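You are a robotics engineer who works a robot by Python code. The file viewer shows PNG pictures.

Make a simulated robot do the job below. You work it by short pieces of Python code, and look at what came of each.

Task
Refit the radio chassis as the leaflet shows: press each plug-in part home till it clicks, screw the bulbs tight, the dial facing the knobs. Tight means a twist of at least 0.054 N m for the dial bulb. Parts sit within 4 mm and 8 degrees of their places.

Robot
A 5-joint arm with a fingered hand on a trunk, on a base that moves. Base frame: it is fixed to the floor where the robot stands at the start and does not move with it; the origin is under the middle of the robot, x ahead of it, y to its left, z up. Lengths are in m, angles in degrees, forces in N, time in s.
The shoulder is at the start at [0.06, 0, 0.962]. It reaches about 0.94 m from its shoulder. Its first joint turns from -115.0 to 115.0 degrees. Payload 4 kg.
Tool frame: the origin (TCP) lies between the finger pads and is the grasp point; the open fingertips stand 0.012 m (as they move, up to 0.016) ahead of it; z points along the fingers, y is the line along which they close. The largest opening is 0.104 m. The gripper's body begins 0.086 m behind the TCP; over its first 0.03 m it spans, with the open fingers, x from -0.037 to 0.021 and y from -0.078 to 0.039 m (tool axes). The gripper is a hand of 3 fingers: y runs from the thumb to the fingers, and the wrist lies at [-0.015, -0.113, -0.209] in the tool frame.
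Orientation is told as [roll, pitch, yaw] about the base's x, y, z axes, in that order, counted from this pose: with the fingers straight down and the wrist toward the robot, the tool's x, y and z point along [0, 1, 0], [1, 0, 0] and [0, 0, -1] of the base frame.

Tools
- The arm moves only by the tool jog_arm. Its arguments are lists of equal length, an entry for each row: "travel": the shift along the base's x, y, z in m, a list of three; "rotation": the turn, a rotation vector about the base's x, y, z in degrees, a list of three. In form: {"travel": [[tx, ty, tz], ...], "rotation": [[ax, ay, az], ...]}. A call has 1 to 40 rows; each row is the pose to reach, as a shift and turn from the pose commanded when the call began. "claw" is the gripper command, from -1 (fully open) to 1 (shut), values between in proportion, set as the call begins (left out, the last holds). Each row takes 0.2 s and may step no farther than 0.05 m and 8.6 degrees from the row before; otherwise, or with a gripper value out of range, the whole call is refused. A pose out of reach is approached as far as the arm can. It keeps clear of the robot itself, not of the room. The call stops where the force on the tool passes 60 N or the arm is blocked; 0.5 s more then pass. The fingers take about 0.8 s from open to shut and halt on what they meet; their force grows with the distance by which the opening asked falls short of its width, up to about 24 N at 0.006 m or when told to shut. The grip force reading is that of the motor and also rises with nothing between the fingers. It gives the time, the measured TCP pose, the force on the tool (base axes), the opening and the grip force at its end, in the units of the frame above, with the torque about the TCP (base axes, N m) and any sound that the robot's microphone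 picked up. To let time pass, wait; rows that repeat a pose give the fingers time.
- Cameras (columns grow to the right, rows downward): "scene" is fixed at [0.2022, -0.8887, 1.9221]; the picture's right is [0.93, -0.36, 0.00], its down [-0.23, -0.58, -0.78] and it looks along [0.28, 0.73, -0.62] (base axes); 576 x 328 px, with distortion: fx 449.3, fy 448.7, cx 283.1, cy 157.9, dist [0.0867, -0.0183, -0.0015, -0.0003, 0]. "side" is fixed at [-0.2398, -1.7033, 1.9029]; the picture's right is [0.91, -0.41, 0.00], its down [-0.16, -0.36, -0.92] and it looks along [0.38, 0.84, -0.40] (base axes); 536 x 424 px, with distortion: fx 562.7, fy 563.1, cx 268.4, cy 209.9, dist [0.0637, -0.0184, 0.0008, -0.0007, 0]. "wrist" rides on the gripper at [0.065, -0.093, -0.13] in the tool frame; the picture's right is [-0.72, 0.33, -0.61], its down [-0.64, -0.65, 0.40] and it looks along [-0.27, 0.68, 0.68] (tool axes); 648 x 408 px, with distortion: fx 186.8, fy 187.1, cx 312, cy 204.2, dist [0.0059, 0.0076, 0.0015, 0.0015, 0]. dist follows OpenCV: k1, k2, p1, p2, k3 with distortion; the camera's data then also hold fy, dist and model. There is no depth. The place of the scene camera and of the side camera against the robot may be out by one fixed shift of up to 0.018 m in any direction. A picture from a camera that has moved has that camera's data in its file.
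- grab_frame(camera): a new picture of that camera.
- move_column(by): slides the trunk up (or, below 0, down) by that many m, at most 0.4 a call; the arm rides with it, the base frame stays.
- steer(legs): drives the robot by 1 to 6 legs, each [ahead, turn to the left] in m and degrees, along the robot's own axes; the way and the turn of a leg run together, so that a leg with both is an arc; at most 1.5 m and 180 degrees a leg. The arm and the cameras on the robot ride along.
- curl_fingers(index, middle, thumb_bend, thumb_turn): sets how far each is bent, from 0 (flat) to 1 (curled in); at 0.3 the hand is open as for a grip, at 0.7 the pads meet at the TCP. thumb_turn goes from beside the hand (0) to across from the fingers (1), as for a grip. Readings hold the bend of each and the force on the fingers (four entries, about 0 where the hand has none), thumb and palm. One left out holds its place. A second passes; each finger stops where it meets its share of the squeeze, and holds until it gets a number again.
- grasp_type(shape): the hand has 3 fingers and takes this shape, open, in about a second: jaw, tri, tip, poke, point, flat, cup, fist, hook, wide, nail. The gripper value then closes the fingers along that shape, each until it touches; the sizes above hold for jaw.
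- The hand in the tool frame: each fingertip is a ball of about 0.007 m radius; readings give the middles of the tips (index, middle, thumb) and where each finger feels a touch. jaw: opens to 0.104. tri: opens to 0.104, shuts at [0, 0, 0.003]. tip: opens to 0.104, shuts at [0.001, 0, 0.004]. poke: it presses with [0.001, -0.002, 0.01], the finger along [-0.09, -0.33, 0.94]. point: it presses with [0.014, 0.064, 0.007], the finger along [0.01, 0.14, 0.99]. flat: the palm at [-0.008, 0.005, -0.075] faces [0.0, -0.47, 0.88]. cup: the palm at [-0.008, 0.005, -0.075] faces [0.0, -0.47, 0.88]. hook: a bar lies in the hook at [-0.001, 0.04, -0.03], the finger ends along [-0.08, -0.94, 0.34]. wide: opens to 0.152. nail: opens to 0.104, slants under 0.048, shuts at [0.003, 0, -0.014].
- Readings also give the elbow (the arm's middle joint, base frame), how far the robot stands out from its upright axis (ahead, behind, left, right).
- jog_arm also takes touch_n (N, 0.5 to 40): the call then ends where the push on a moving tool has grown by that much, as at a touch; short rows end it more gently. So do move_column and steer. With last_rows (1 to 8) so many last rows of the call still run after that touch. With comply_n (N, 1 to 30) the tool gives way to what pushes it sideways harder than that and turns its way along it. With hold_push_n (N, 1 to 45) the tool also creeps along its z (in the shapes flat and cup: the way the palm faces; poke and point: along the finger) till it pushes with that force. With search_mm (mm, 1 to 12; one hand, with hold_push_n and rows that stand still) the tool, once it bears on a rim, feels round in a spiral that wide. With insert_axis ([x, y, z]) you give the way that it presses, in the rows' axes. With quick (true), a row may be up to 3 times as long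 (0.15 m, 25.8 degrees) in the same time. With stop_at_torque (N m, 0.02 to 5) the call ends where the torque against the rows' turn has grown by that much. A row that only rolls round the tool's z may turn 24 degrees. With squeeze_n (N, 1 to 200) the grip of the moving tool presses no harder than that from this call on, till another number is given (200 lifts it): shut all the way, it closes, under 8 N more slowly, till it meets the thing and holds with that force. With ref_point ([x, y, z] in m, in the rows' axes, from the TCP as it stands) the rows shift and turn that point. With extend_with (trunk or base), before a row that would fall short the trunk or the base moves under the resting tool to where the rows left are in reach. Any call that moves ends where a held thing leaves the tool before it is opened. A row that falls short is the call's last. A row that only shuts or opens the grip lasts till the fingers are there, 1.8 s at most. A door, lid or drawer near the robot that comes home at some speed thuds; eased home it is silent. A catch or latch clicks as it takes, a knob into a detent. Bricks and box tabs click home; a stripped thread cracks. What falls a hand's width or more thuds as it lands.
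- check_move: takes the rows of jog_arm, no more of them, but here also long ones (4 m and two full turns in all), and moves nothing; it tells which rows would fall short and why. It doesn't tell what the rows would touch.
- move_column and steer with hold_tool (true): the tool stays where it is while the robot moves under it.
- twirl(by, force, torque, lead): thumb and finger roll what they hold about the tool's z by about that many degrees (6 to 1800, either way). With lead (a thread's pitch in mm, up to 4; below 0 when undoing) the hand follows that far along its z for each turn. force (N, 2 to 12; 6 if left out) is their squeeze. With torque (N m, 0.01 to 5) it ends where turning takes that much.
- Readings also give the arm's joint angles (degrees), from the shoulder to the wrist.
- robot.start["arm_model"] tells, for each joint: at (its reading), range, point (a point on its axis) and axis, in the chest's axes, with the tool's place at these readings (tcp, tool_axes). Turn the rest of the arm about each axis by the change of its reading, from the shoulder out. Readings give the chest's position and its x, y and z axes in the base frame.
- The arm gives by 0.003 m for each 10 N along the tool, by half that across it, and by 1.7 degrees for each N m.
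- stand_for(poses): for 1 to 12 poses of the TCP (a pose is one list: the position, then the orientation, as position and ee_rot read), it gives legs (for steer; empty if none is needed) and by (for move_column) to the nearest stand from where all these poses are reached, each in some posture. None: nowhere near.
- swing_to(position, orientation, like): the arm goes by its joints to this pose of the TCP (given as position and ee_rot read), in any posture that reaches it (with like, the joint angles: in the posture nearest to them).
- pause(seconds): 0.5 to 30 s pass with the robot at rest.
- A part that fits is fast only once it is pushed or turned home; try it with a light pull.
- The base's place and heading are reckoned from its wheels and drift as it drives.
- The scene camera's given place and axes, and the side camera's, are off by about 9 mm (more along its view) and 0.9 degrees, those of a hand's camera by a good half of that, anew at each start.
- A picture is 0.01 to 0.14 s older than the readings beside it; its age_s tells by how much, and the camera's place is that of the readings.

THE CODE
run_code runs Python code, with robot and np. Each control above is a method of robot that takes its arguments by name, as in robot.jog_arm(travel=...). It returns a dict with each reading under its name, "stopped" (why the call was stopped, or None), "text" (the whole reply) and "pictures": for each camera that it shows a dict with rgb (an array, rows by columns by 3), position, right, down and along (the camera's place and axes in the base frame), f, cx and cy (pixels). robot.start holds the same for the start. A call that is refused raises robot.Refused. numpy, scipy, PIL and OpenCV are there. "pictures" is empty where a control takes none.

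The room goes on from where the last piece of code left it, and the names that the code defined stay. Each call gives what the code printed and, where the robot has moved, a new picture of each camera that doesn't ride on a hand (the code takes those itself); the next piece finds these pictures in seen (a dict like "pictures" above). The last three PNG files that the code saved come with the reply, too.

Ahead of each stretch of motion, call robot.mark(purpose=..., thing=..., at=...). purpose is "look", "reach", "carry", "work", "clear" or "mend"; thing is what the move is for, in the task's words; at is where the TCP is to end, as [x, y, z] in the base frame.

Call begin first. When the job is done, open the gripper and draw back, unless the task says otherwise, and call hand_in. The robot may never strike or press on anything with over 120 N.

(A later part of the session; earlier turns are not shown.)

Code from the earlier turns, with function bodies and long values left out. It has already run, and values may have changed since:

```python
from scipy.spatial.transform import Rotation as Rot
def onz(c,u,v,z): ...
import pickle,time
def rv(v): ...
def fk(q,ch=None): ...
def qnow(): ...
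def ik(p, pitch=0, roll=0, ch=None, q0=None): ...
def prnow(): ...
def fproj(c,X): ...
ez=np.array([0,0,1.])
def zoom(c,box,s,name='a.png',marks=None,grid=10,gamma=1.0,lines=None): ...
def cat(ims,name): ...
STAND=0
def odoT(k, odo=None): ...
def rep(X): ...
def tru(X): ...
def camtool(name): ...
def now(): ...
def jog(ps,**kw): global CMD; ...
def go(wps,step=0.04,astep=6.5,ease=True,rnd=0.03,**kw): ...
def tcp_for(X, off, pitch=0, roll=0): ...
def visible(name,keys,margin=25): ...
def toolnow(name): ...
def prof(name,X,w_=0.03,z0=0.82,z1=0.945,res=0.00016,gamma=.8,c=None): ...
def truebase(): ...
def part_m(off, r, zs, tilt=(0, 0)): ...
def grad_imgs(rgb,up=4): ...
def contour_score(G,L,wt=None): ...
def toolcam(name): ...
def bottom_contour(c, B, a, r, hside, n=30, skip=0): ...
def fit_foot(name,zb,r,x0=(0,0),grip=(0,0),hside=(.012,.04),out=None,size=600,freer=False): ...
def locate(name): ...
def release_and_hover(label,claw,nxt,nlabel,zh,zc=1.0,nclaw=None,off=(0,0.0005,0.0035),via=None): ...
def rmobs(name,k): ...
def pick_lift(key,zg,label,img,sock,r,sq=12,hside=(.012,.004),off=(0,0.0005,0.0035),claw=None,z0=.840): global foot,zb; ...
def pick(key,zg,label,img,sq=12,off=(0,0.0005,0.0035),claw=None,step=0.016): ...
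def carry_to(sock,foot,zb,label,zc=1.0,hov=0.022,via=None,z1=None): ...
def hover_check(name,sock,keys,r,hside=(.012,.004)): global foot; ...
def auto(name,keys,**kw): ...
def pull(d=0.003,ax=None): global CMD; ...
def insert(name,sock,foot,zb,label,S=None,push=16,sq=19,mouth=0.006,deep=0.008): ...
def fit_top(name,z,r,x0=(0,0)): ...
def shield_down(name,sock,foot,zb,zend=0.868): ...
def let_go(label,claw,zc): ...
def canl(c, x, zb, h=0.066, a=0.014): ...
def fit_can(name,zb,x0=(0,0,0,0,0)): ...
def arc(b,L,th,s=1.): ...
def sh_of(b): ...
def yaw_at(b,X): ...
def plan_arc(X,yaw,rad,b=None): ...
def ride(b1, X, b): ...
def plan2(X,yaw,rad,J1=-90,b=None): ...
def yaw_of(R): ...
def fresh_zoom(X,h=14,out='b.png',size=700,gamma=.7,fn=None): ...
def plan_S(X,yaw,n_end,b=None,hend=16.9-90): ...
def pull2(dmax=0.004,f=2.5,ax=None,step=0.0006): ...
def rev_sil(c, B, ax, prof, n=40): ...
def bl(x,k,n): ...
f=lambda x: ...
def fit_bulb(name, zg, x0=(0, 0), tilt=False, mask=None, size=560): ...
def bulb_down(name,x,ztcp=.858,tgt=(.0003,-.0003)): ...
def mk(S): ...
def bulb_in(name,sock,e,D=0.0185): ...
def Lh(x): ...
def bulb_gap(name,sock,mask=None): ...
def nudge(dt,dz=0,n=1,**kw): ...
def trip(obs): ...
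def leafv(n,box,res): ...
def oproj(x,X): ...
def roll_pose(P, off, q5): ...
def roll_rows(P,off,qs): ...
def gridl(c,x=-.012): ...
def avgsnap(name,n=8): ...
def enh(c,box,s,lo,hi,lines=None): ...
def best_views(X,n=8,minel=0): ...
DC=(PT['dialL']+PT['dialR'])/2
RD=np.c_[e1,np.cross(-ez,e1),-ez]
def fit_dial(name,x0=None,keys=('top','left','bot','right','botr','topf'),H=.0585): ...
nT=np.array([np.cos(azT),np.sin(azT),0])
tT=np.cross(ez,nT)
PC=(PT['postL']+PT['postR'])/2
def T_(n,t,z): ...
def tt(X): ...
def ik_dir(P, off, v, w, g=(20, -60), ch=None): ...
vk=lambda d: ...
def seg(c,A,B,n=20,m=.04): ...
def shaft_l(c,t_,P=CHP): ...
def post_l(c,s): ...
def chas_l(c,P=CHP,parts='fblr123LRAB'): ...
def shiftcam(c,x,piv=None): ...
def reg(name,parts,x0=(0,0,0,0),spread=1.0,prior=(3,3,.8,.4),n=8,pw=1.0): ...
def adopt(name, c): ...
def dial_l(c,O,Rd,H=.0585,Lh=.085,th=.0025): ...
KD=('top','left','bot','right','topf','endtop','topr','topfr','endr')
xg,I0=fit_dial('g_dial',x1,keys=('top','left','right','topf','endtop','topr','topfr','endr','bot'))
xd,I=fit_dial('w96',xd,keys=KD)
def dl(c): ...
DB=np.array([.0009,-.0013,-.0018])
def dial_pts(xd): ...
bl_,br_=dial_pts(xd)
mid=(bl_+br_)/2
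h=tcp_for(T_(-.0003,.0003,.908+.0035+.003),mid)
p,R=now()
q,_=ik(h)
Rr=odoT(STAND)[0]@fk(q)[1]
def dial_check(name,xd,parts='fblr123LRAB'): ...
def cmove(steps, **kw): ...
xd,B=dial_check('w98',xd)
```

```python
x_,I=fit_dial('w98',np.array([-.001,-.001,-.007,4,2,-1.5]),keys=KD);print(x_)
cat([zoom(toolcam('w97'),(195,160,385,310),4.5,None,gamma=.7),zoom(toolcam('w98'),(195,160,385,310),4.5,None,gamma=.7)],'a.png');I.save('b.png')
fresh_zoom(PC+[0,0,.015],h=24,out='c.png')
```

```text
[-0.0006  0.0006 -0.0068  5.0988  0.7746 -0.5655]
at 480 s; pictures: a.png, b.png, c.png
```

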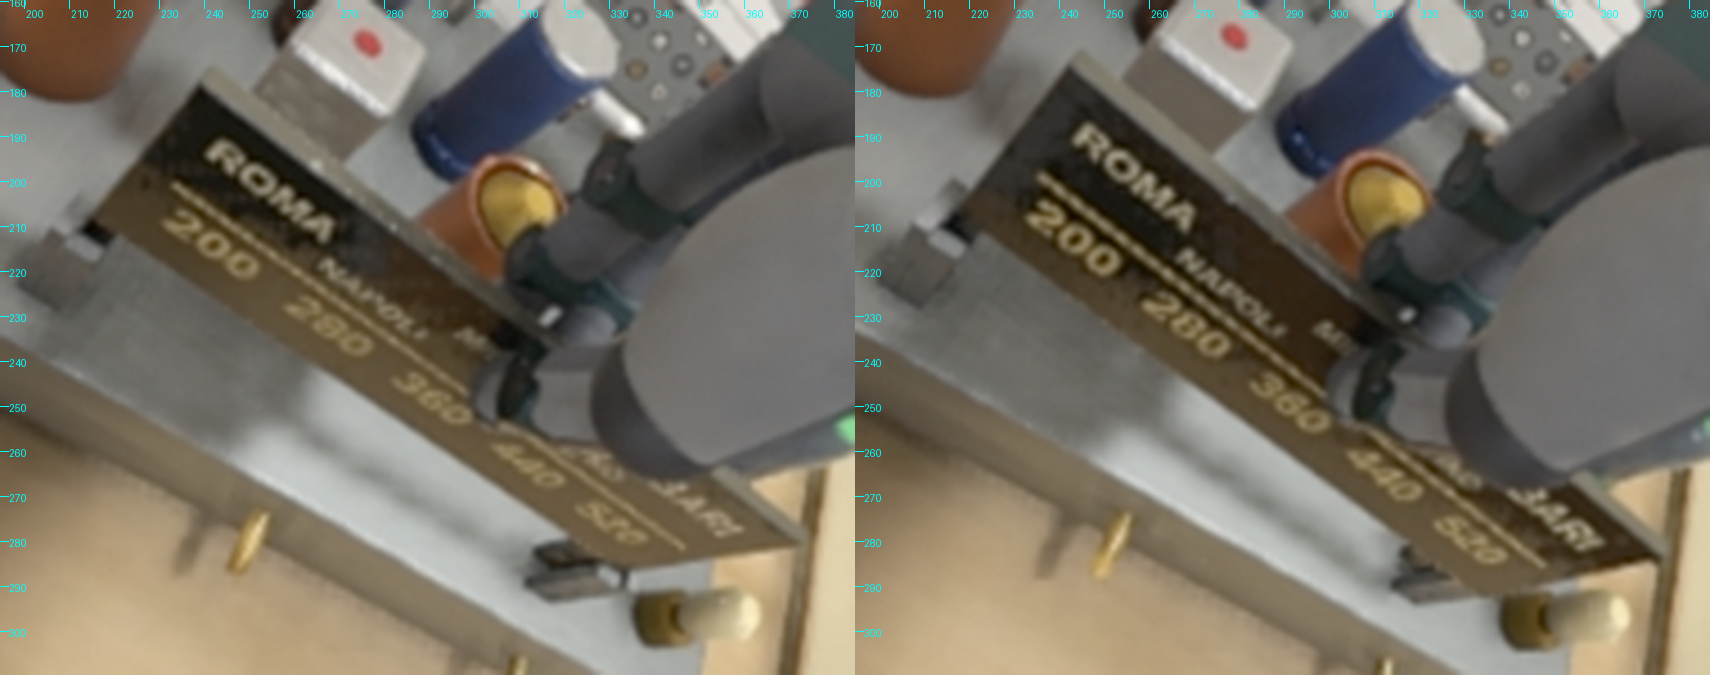

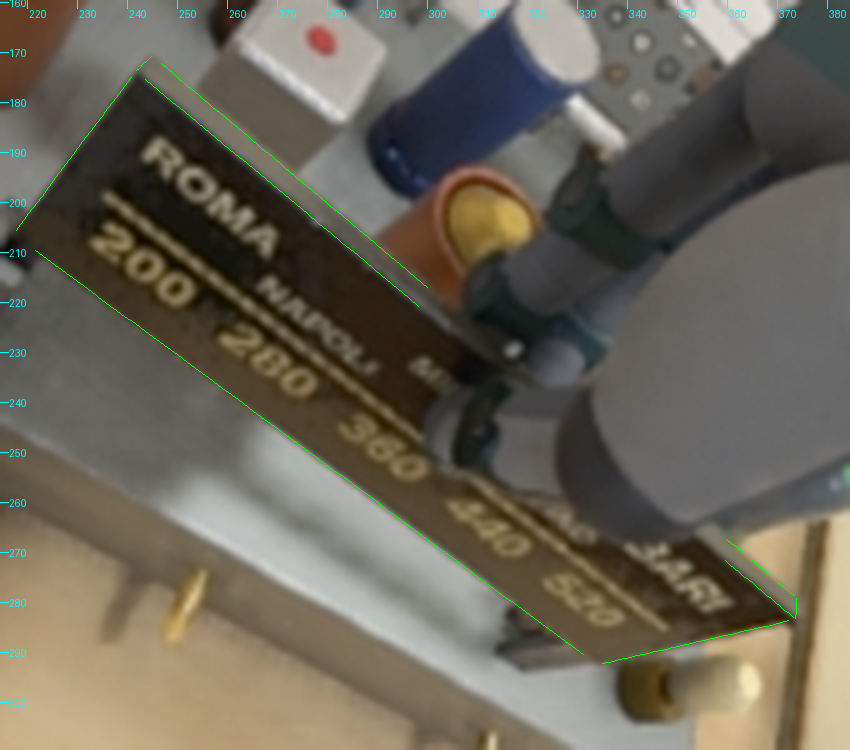

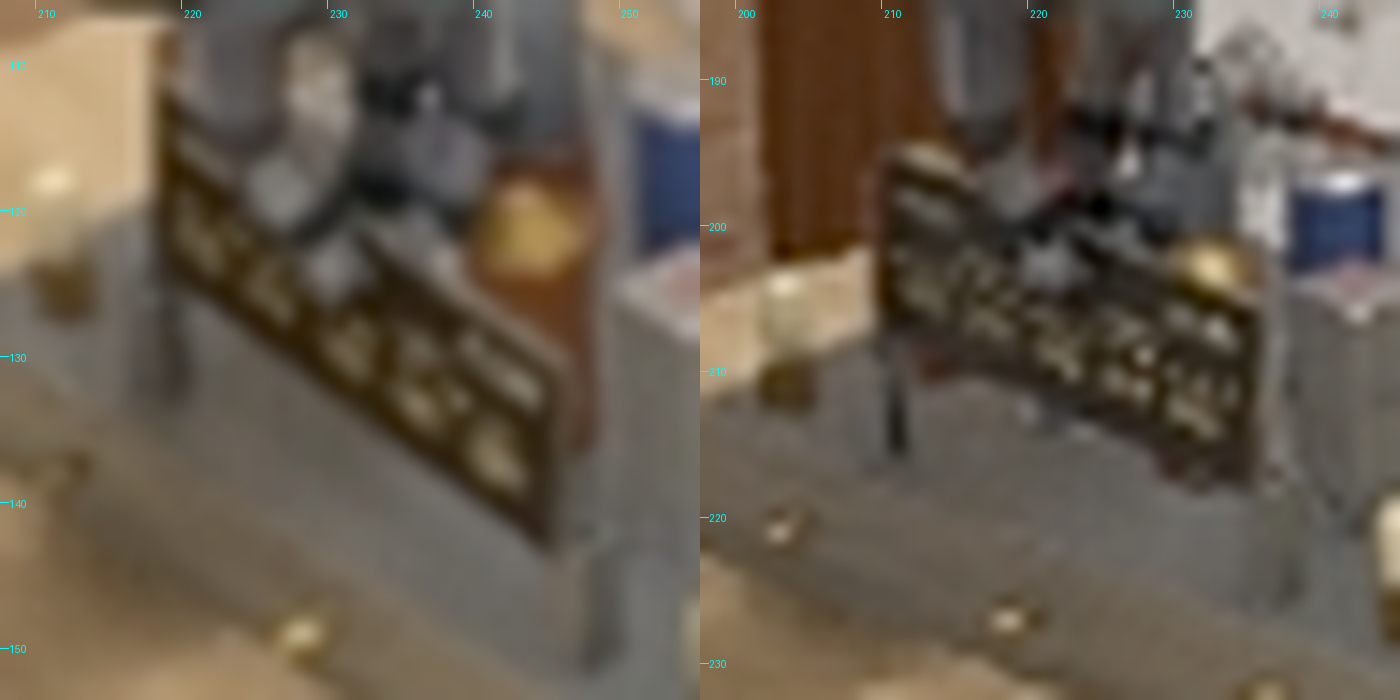

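```python
xd,B=dial_check('w98',x_,parts='fblr123LAB')
x,c=reg('w98','fblr123LAB',n=4);x7,c7=reg('w97','fblr123LAB',n=4);print(x7)
for nm,cc_,uv_ in(('w97',c7,(333.6,286.6)),('w98',c,(334.0,292.6))):
    print(nm,[np.round((tt(onz(cc_,*uv_,z))-[0,0,.908])*1000,1) for z in(.905,.908,.911)])
cat([zoom(c7,(315,270,350,305),20,None,gamma=.8,grid=5),zoom(c,(315,270,350,305),20,None,gamma=.8,grid=5)],'b.png')
```

```text
reg [-1.9303 -1.1215  0.2328  0.0104] dial [-0.0006  0.0006 -0.0068  5.0972  0.7759 -0.5666] 
left corner [2.3 0.1 2.2] right corner [-8.2  0.5 -0.5] cmd-meas [ 3.3  0.1 -0.2]
[-0.497  -0.6057  0.9539 -0.1468]
w97 [array([ -0.9, -88.1,  -3. ]), array([ -2.4, -85.6,   0. ]), array([ -3.8, -83.1,   3. ])]
w98 [array([ -9.1, -86. ,  -3. ]), array([-10.5, -83.5,   0. ]), array([-11.8, -80.9,   3. ])]
at 480 s; pictures: a.png, b.png
```

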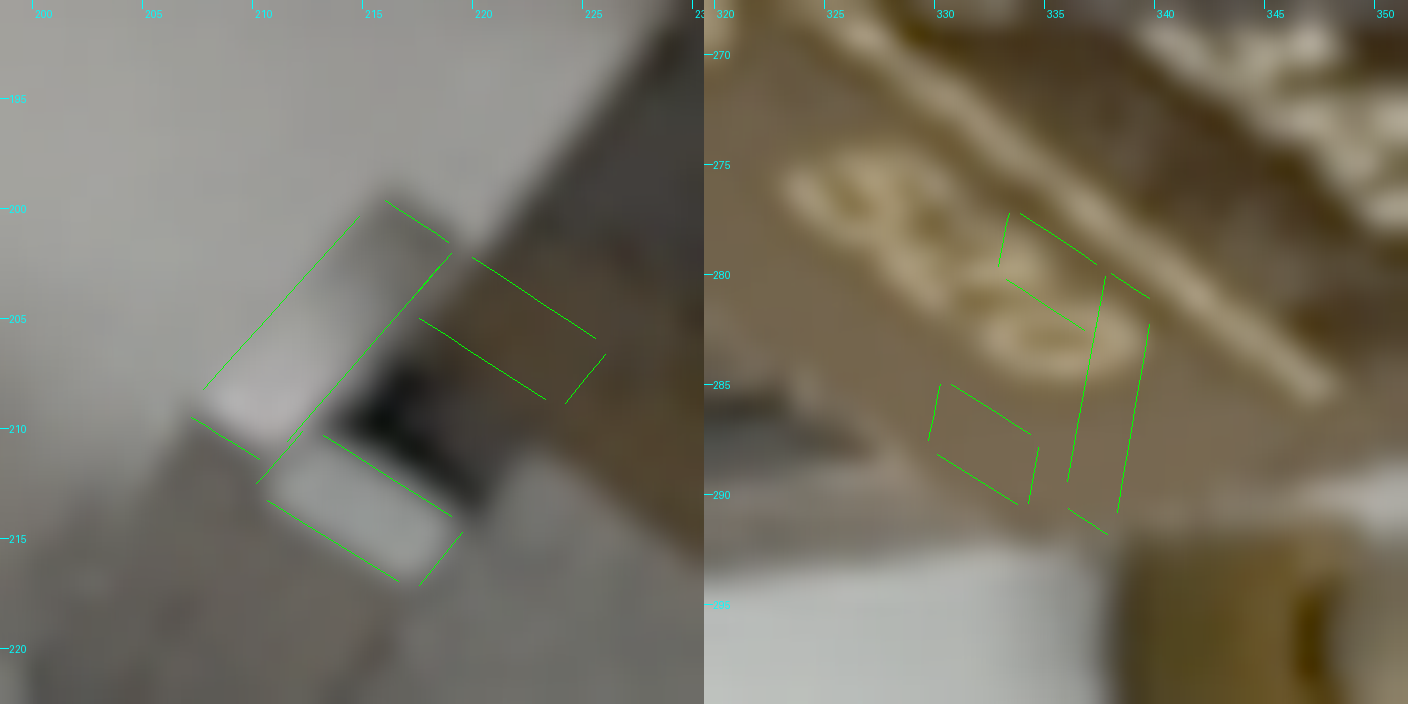

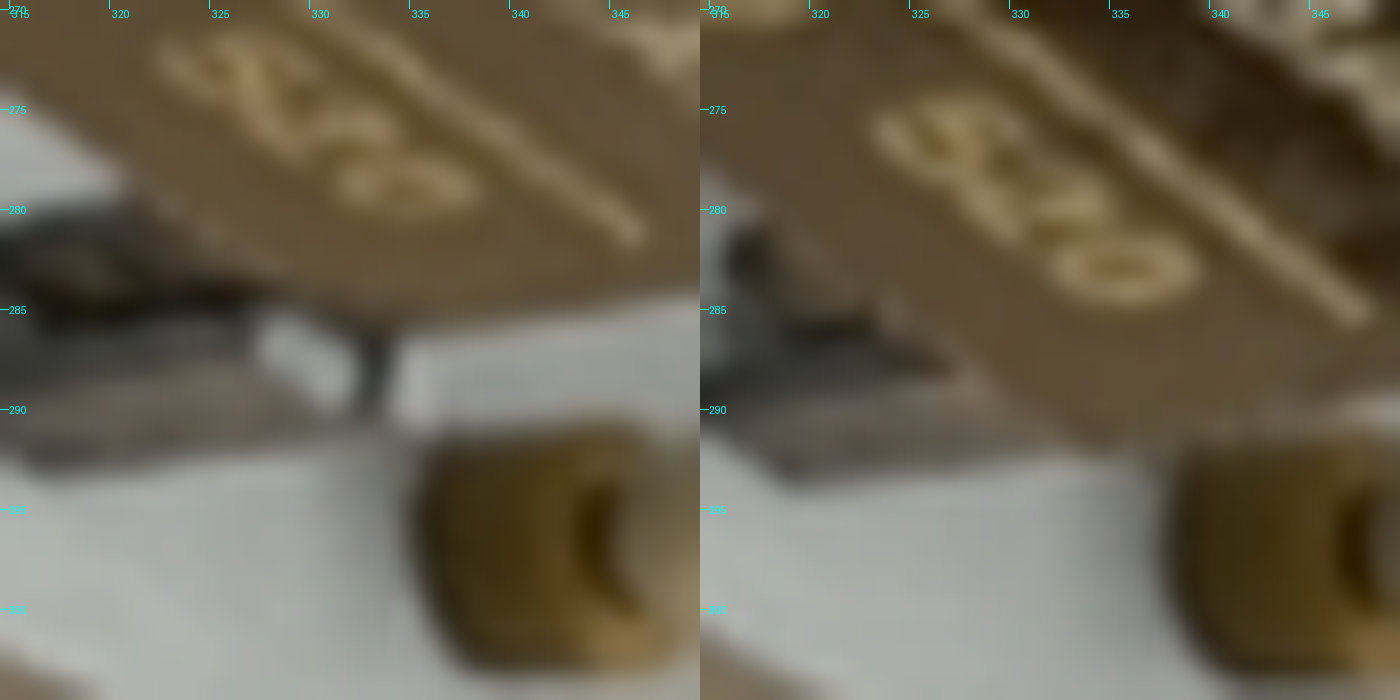

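```python
def dial_pose(xd,n,t,zlow):
    Q,_=odoT(STAND);bl_,br_=dial_pts(xd);mid=(bl_+br_)/2;v=rv(xd[3:])[:,1]
    x,R,q,e=ik_dir(rep(T_(n,t,.908)),mid,v,Q.T@nT,(0,0));dz=abs((R@(bl_-br_))[2])/2
    x,R,q,e=ik_dir(rep(T_(n,t,.908+dz+zlow)),mid,v,Q.T@nT,(0,0));print('pose',x,'left-right dz',(R@(bl_-br_))[2]);return x,R
x,R=dial_pose(xd,-.0005,0,.003);p,_=now()
robot.mark(purpose='mend',thing='dial',at=x[:3].tolist())
go([np.r_[p[:2],p[2]+.006,0,0],x],step=.004,astep=2,rnd=.003);time.sleep(.6);avgsnap('w99',3);xd,B=dial_check('w99',xd,parts='fblr123LAB')
```

```text
pose [ 0.5335  0.4375  0.9637  5.1914 -3.9066] left-right dz -0.00555773849470568
t 481.3 p [0.5346, 0.437, 0.9641] e [-2.8, -4.8, 23.1] F [0.5, -1.4, -1.5] T [0.0, 0.03, 0.01] w 0.0015 g 9.9 ff [5.0, 4.0, 0.1, 0.0, 9.1, 0.0] stop None ['touch: [[0.0086, 0.0, 0.0037], [-0.0089, -0.0001, 0.003], [-0.0005, -0.0051, 0.0039]]', "joints allow a turn about the tool's z of: [0.0, 0.0]"]
reg [-2.7439 -0.074  -0.3957  0.1609] dial [-0.0006  0.001  -0.0066  6.7446  0.1208 -0.4747] 
left corner [-6.  -0.5  1.3] right corner [-5.7 -0.3  9. ] cmd-meas [ 4.  -0.6  0.6]
at 481 s; pictures: scene, side, a.png
```

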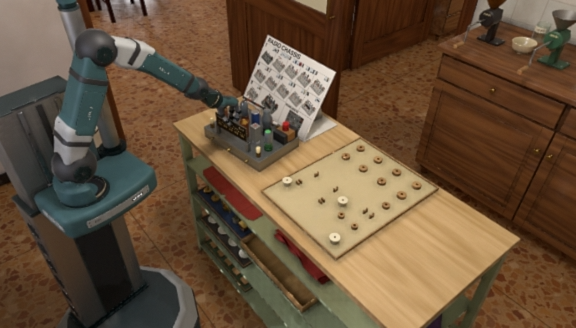

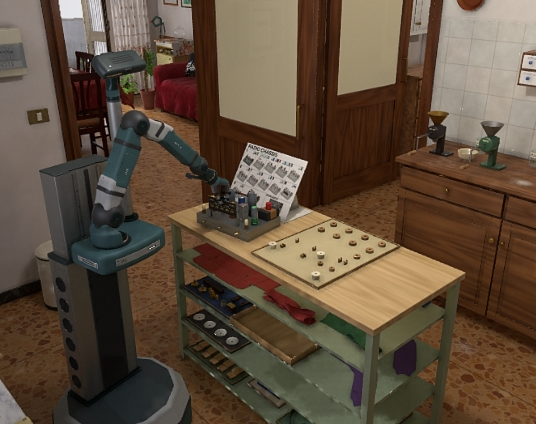

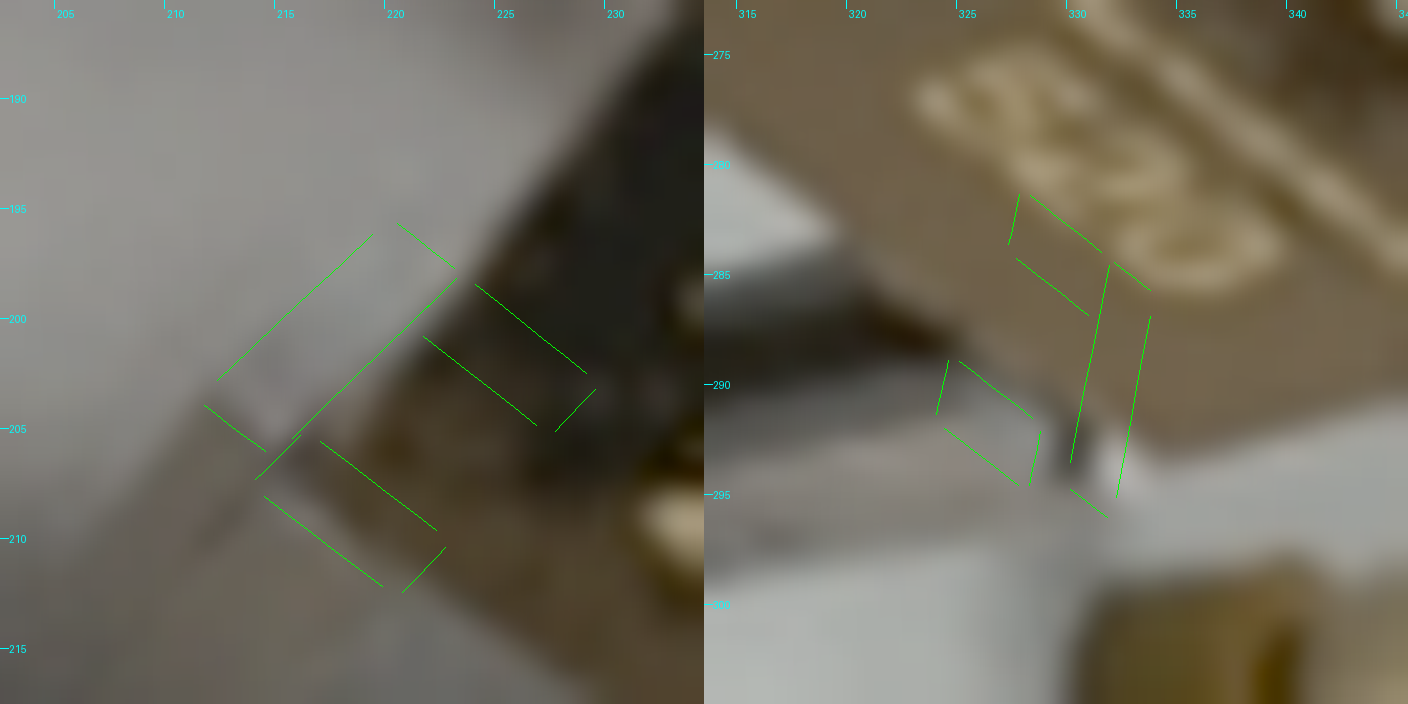

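```python
r=cmove([(2,0,.3),(4,0,.5),(5.2,0,.5)]);time.sleep(.6);avgsnap('w100',3);xd,B=dial_check('w100',xd,parts='fblr123LAB')
```

```text
t 482.3 p [0.5375, 0.4398, 0.9646] e [-2.7, -4.8, 23.0] F [-0.3, -0.5, -1.4] T [-0.03, 0.03, -0.04] w 0.0 g 9.9 ff [4.8, 3.9, 0.1, 0.0, 8.6, 0.0] stop None ['touch: [[0.0078, 0.0005, 0.0036], [-0.0086, -0.0001, 0.0034], [0.0004, -0.0054, 0.0028]]', "joints allow a turn about the tool's z of: [0.0, 0.0]"]
reg [-2.7087 -1.3453 -0.043   0.0687] dial [-0.0007  0.0005 -0.0071  6.3639  0.3936 -0.7995] 
left corner [-0.8  0.1  3.7] right corner [ 0.4  0.3 10.5] cmd-meas [ 3.2 -0.7 -0.3]
at 482 s; pictures: scene, side, a.png
```

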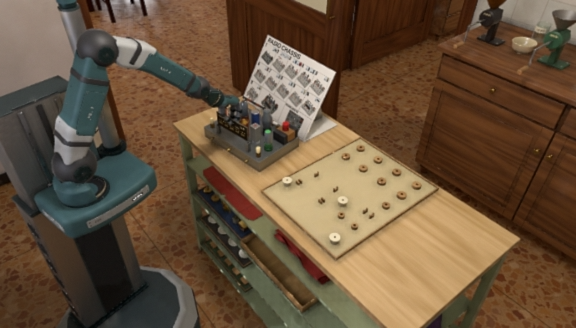

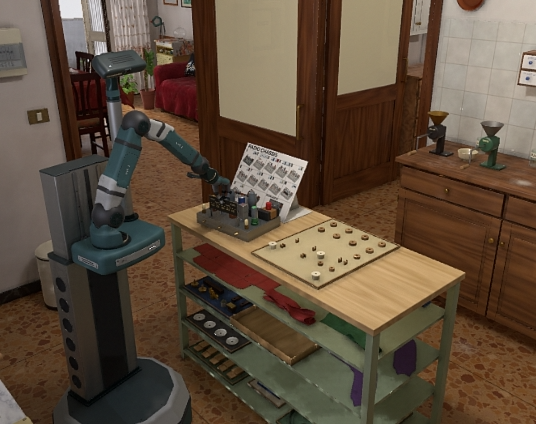

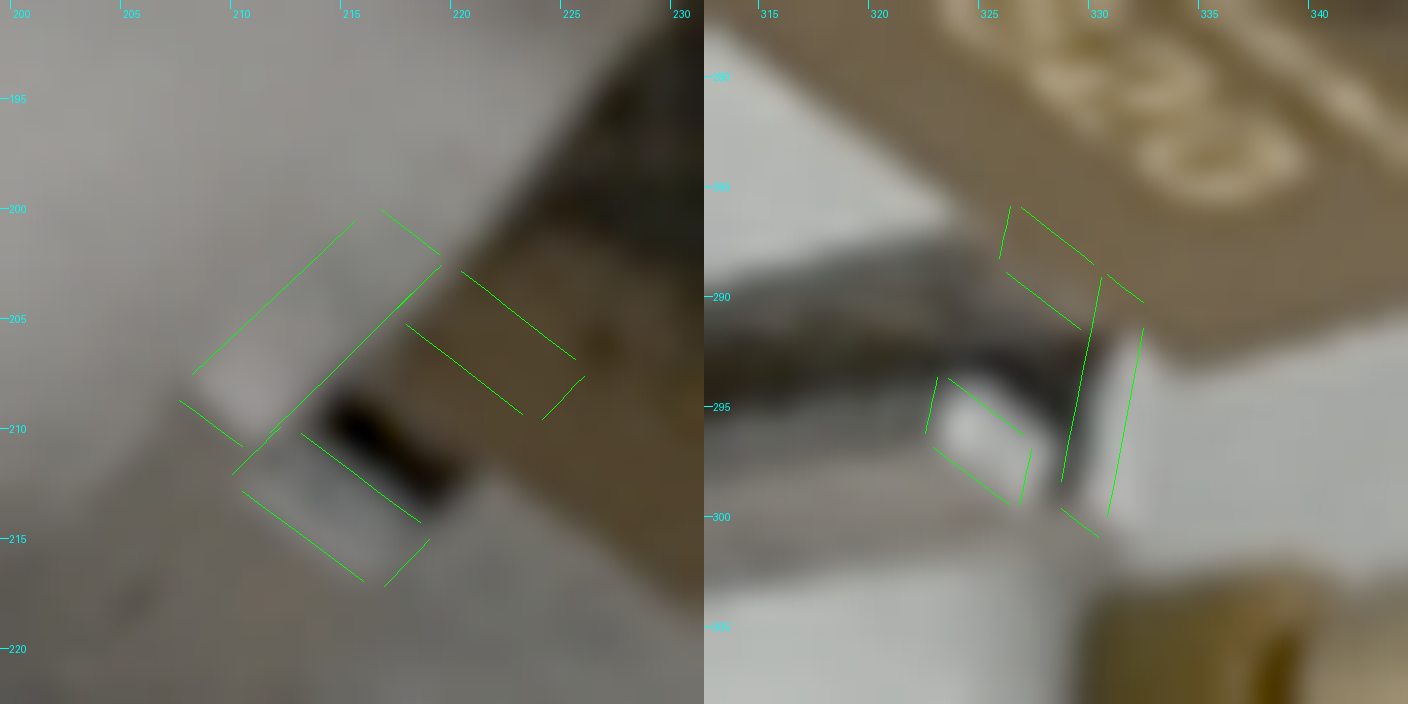

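```python
robot.mark(purpose='work',thing='dial',at=(now()[0]-[0,0,.044]).tolist())
r=cmove([(0,-.3,-1.8),(0,-.4,-3.6),(.2,-.4,-5),(.8,-.4,-5.8),(.8,-.4,-7.2),(.7,-.3,-8.6)],touch_n=2.0);time.sleep(.5);avgsnap('w101',3);xd,B=dial_check('w101',xd,parts='fblr123AB')
```

```text
t 483.7 p [0.5387, 0.4396, 0.9565] e [-2.9, -4.7, 23.0] F [-0.5, 0.0, -0.7] T [-0.02, -0.02, -0.01] w 0.0 g 9.8 ff [4.8, 4.2, 0.0, 0.1, 9.1, 0.1] stop None ['touch: [[0.0086, 0.0005, 0.0041], [-0.0097, 0.0015, 0.0023], [-0.0006, -0.0051, 0.0029]]', "joints allow a turn about the tool's z of: [0.0, 0.0]"]
reg [-1.7624 -0.9055 -0.3445 -0.19  ] dial [-0.0005  0.0002 -0.0067  4.6082 -1.2639 -1.5685] 
left corner [ 1.2 -3.1 -7.7] right corner [ 3.9 -2.6  4.1] cmd-meas [ 2.6  0.7 -0.2]
at 484 s; pictures: scene, side, a.png
```

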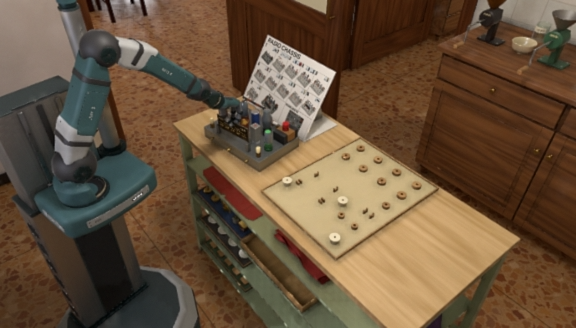

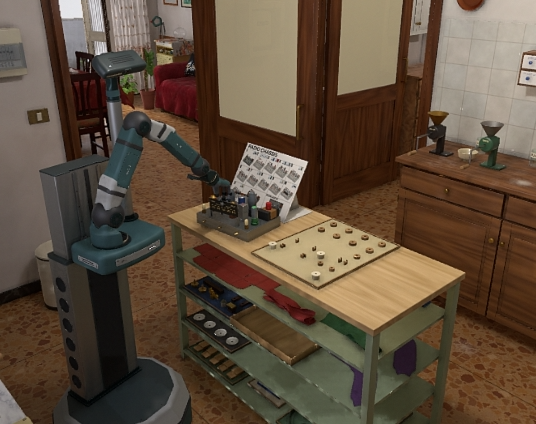

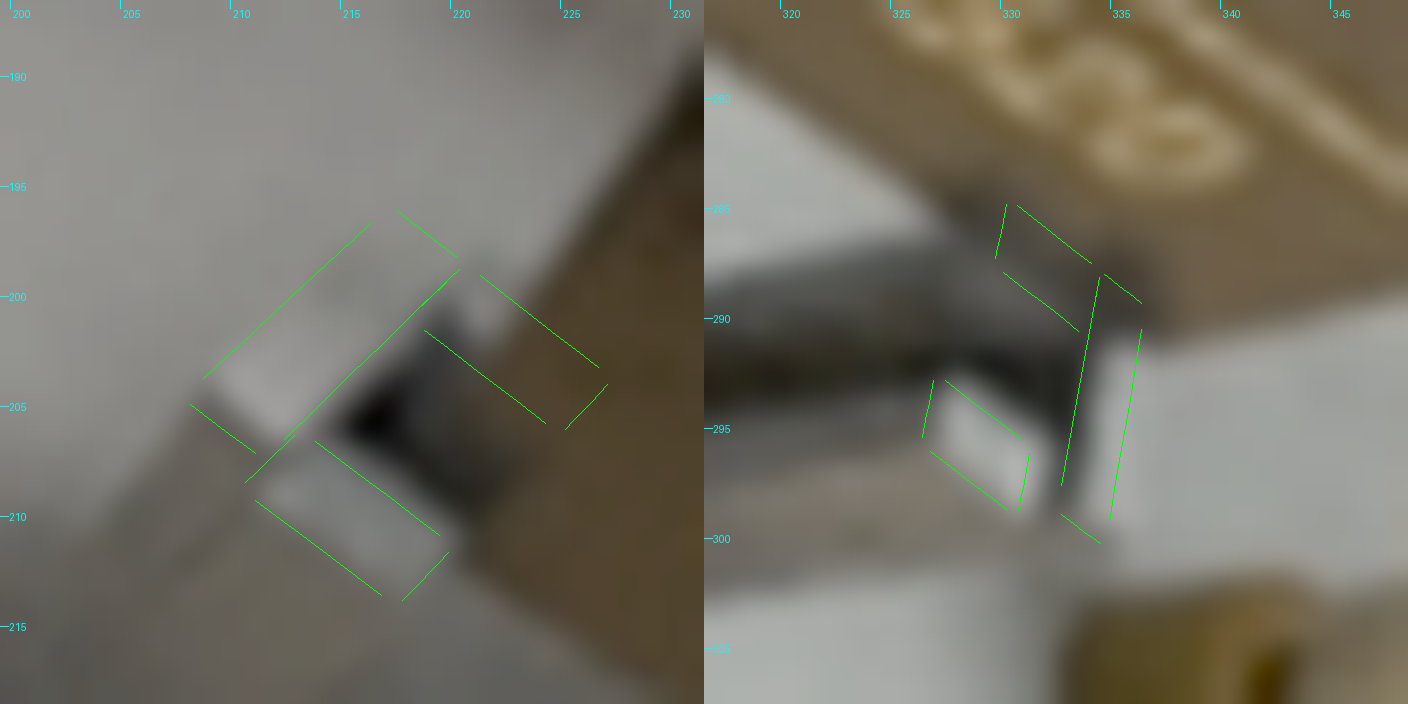

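```python
def cmove2(steps,mid,**kw):
    # steps: cumulative (n,t,z mm, dpitch, droll deg) of the tool point mid
    p,R=now();Q,_=odoT(STAND);a,b=prnow();Ra=fk(ik(p,a,b)[0])[1];P=p+Ra@mid;ps=[]
    for s in steps:
        d=Q.T@(nT*s[0]+tT*s[1]+ez*s[2])/1000;pp=tcp_for(tru(P+d),mid,a+s[3],b+s[4]);ps.append((pp,fk(ik(pp,a+s[3],b+s[4])[0])[1]@Ra.T@R))
    return jog(ps,**kw)
mid=sum(dial_pts(xd))/2
r=cmove2([(0,0,2.5,0,0),(-.8,1.5,3,0,.6),(-1.5,2.8,3,0,1.15)],mid);time.sleep(.6);avgsnap('w102',3);xd,B=dial_check('w102',xd,parts='fblr123AB')
```

```text
t 484.8 p [0.5367, 0.4401, 0.9594] e [-1.9, -5.2, 22.3] F [0.5, 0.0, -2.0] T [-0.01, -0.01, 0.04] w 0.0 g 9.4 ff [5.0, 4.0, 0.1, 0.0, 9.0, 0.0] stop None ['touch: [[0.0076, 0.0001, 0.0044], [-0.0097, 0.0011, 0.0021], [0.0006, -0.0047, 0.0032]]', "joints allow a turn about the tool's z of: [0.0, 0.0]"]
reg [-2.2461 -1.2421 -0.6207 -0.2505] dial [-0.0007 -0.0001 -0.007   4.5837 -0.9952 -1.8372] 
left corner [ 0.5  0.4 -3.7] right corner [1.5 0.6 5.1] cmd-meas [ 2.4 -0.1  0.7]
at 485 s; pictures: scene, side, a.png
```

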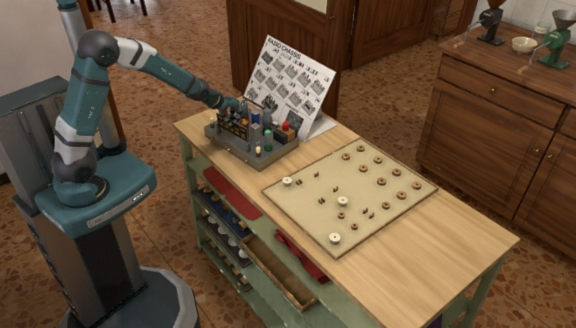

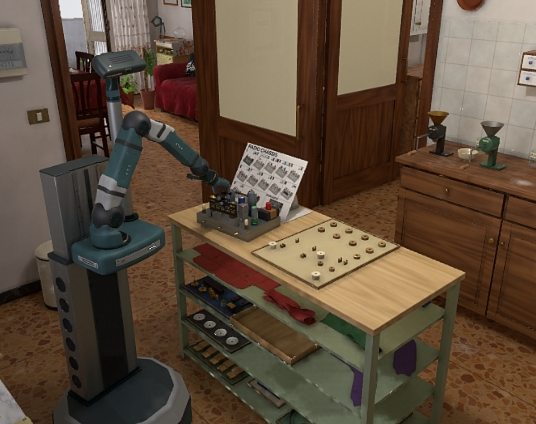

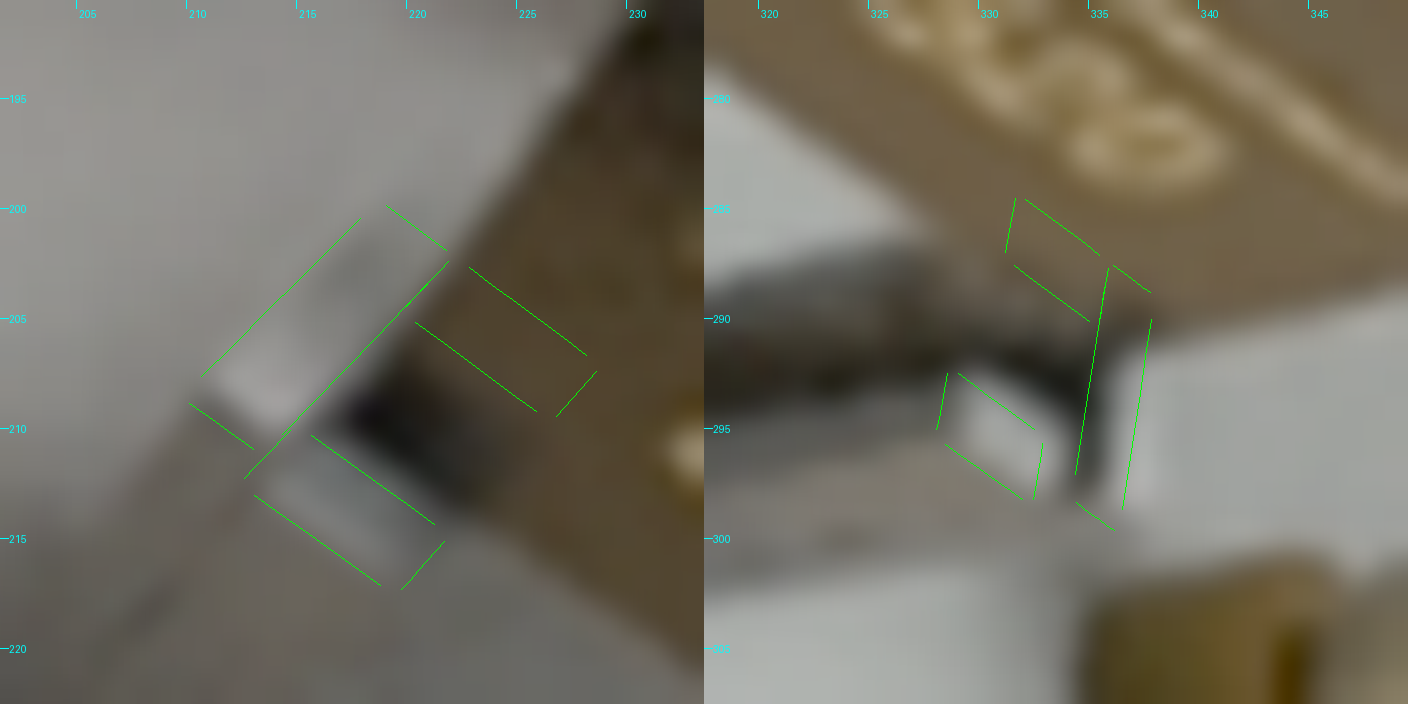

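```python
import inspect
c=avgsnap('w103',4)
xd,B=dial_check('w103',xd,parts='fblr123AB')
from PIL import Image
Image.fromarray(c['rgb']).resize((1296,816),Image.LANCZOS).save('b.png')
print(now()[0],prnow(),qnow())
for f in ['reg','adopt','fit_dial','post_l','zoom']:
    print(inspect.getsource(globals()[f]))
```

```text
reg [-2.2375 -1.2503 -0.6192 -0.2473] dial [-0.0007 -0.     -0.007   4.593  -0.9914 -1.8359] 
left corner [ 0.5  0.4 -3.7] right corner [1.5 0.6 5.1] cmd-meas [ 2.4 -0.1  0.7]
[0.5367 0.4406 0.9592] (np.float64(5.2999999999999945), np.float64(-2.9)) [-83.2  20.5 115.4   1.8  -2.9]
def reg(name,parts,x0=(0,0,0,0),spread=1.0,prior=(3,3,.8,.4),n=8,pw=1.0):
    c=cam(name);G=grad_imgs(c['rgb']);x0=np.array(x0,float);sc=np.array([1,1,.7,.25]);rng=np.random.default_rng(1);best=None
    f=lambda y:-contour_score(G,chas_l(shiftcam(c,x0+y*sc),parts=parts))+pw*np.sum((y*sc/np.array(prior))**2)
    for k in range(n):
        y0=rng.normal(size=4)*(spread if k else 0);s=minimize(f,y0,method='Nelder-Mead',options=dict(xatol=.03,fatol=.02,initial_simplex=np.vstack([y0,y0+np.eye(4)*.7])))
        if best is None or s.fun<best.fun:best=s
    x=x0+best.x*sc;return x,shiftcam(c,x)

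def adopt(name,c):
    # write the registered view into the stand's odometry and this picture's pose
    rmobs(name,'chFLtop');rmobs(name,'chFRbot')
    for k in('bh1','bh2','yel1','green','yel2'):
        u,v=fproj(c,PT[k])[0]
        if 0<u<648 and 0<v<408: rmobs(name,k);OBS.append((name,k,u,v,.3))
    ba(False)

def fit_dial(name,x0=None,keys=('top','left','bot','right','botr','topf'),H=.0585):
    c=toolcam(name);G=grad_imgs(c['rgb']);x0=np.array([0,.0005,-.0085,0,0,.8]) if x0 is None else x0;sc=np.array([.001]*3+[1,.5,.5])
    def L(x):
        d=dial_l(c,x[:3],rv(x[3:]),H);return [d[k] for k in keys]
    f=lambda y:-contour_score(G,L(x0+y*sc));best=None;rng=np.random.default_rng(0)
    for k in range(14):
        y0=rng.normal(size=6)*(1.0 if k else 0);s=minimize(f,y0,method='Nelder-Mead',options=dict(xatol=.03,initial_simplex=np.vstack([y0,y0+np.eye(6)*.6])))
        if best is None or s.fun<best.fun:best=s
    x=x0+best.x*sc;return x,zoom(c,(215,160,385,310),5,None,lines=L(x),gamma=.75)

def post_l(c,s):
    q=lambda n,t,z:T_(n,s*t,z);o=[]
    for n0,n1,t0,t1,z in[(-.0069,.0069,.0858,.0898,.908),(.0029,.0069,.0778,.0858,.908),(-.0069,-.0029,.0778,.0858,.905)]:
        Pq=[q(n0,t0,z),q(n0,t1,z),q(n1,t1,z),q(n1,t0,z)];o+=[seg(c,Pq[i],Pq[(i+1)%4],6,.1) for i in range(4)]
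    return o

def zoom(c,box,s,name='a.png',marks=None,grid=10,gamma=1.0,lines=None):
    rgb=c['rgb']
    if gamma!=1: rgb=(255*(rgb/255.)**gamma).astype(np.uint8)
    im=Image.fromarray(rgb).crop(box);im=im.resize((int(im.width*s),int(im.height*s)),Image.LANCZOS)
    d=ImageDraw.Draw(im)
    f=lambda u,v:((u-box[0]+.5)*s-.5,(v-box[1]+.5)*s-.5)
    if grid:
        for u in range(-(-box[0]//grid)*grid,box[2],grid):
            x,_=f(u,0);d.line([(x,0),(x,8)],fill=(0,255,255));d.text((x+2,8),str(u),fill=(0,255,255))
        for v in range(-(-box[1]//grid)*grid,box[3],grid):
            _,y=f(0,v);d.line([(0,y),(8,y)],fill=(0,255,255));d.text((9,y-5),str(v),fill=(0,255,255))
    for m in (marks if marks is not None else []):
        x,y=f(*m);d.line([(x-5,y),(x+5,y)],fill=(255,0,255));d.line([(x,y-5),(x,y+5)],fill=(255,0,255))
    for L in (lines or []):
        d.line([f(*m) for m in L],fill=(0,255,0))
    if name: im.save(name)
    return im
at 485 s; pictures: a.png, b.png
```

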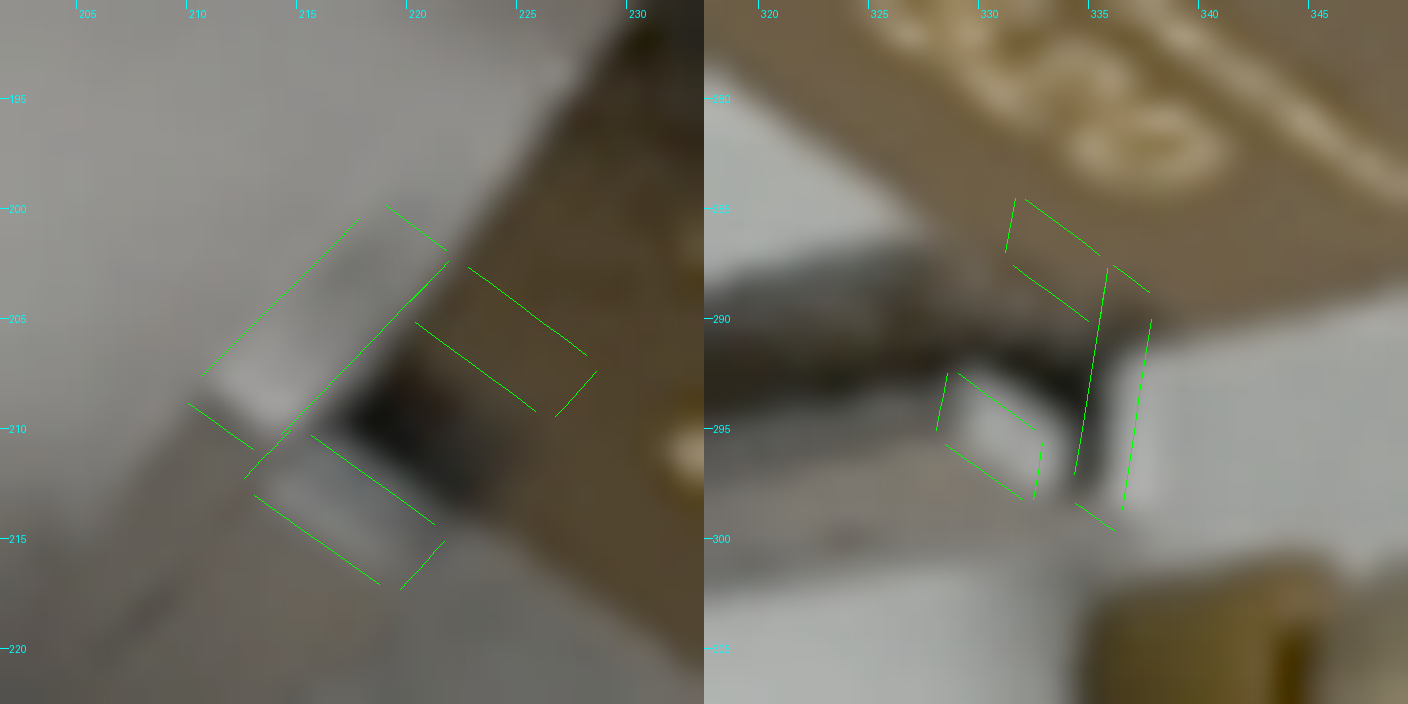

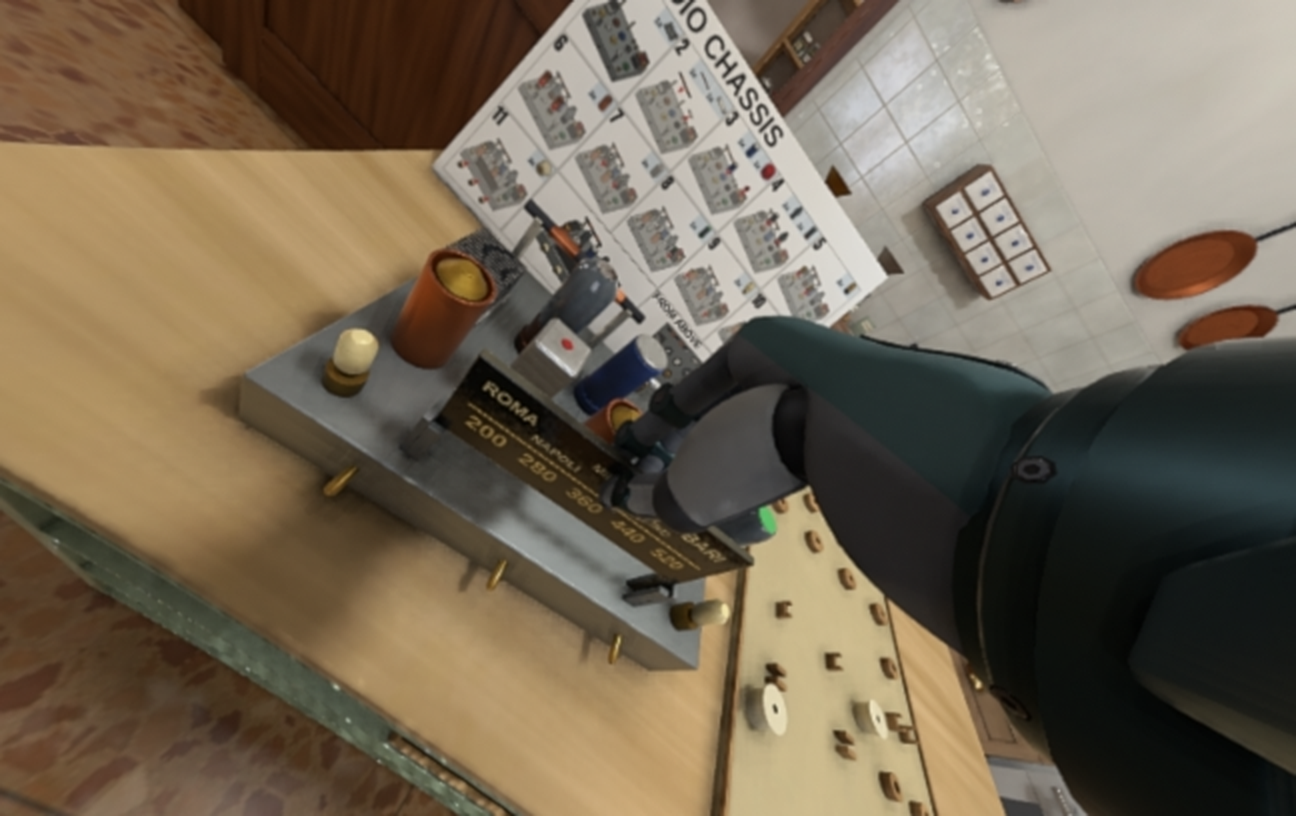

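```python
import time
mid=sum(dial_pts(xd))/2
r=cmove2([(-0.5,0,0,0,.4),(-0.6,0,-1.2,0,.5),(-0.6,0,-2.5,0,.5),(-0.6,0,-3.8,0,.5)],mid,touch_n=2.0)
print(r['text'][:600])
time.sleep(.5)
c=avgsnap('w104',4)
xd,B=dial_check('w104',xd,parts='fblr123AB')
```

```text
t 486.0 p [0.5367, 0.4394, 0.9539] e [-1.6, -4.8, 21.7] F [0.6, 0.3, 0.0] T [0.01, -0.01, 0.0] w 0.0 g 10.2 ff [4.8, 4.2, 0.0, 0.0, 9.0, 0.0] stop None ['touch: [[0.0077, -0.0002, 0.0042], [-0.0089, 0.0006, 0.0024], [0.0001, -0.0046, 0.0031]]', "joints allow a turn about the tool's z of: [0.0, 0.0]"]
time_s: 486.0
position: [0.5367, 0.4394, 0.9539]
ee_rot: [-1.6, -4.8, 21.7]
force: [0.6, 0.3, 0.0]
wrist_torque: [0.01, -0.01, 0.0]
width: 0.0
grip_force: 10.2
shape: tri
bend: [0.69, 0.7, 0.68, 1.0]
finger forces: [4.8, 4.2, 0.0, 0.0, 9.0, 0.0]
fingertips: [[0.008, 0.0036, 0.0054], [-0.0091, 0.0042, 0.0037], [0.0004, -0.0095, 0.0028]]
touch: [[0.0077, -0.0002, 0.0042], [-0.0089, 0.0006, 0.0024], [0.0001, -0.0046, 0.0031]]
joint angles: [-83.1, 21.0, 0.0, 115.4, 0.0, 1.8, -2.4]
elbow: [0.1604, 0.2871, 1.3846]
joints allow a turn about the tool's z of: [0.0, 0.0]
trunk travel left (down, up): [
reg [-2.1404 -0.4815 -0.1915  0.0088] dial [-0.0007 -0.     -0.0069  4.4132 -0.7246 -1.7612] 
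left corner [ 0.2  0.3 -7.3] right corner [ 0.3  0.4 -0.2] cmd-meas [2.6 0.  0.7]
at 486 s; pictures: scene, side, a.png
```

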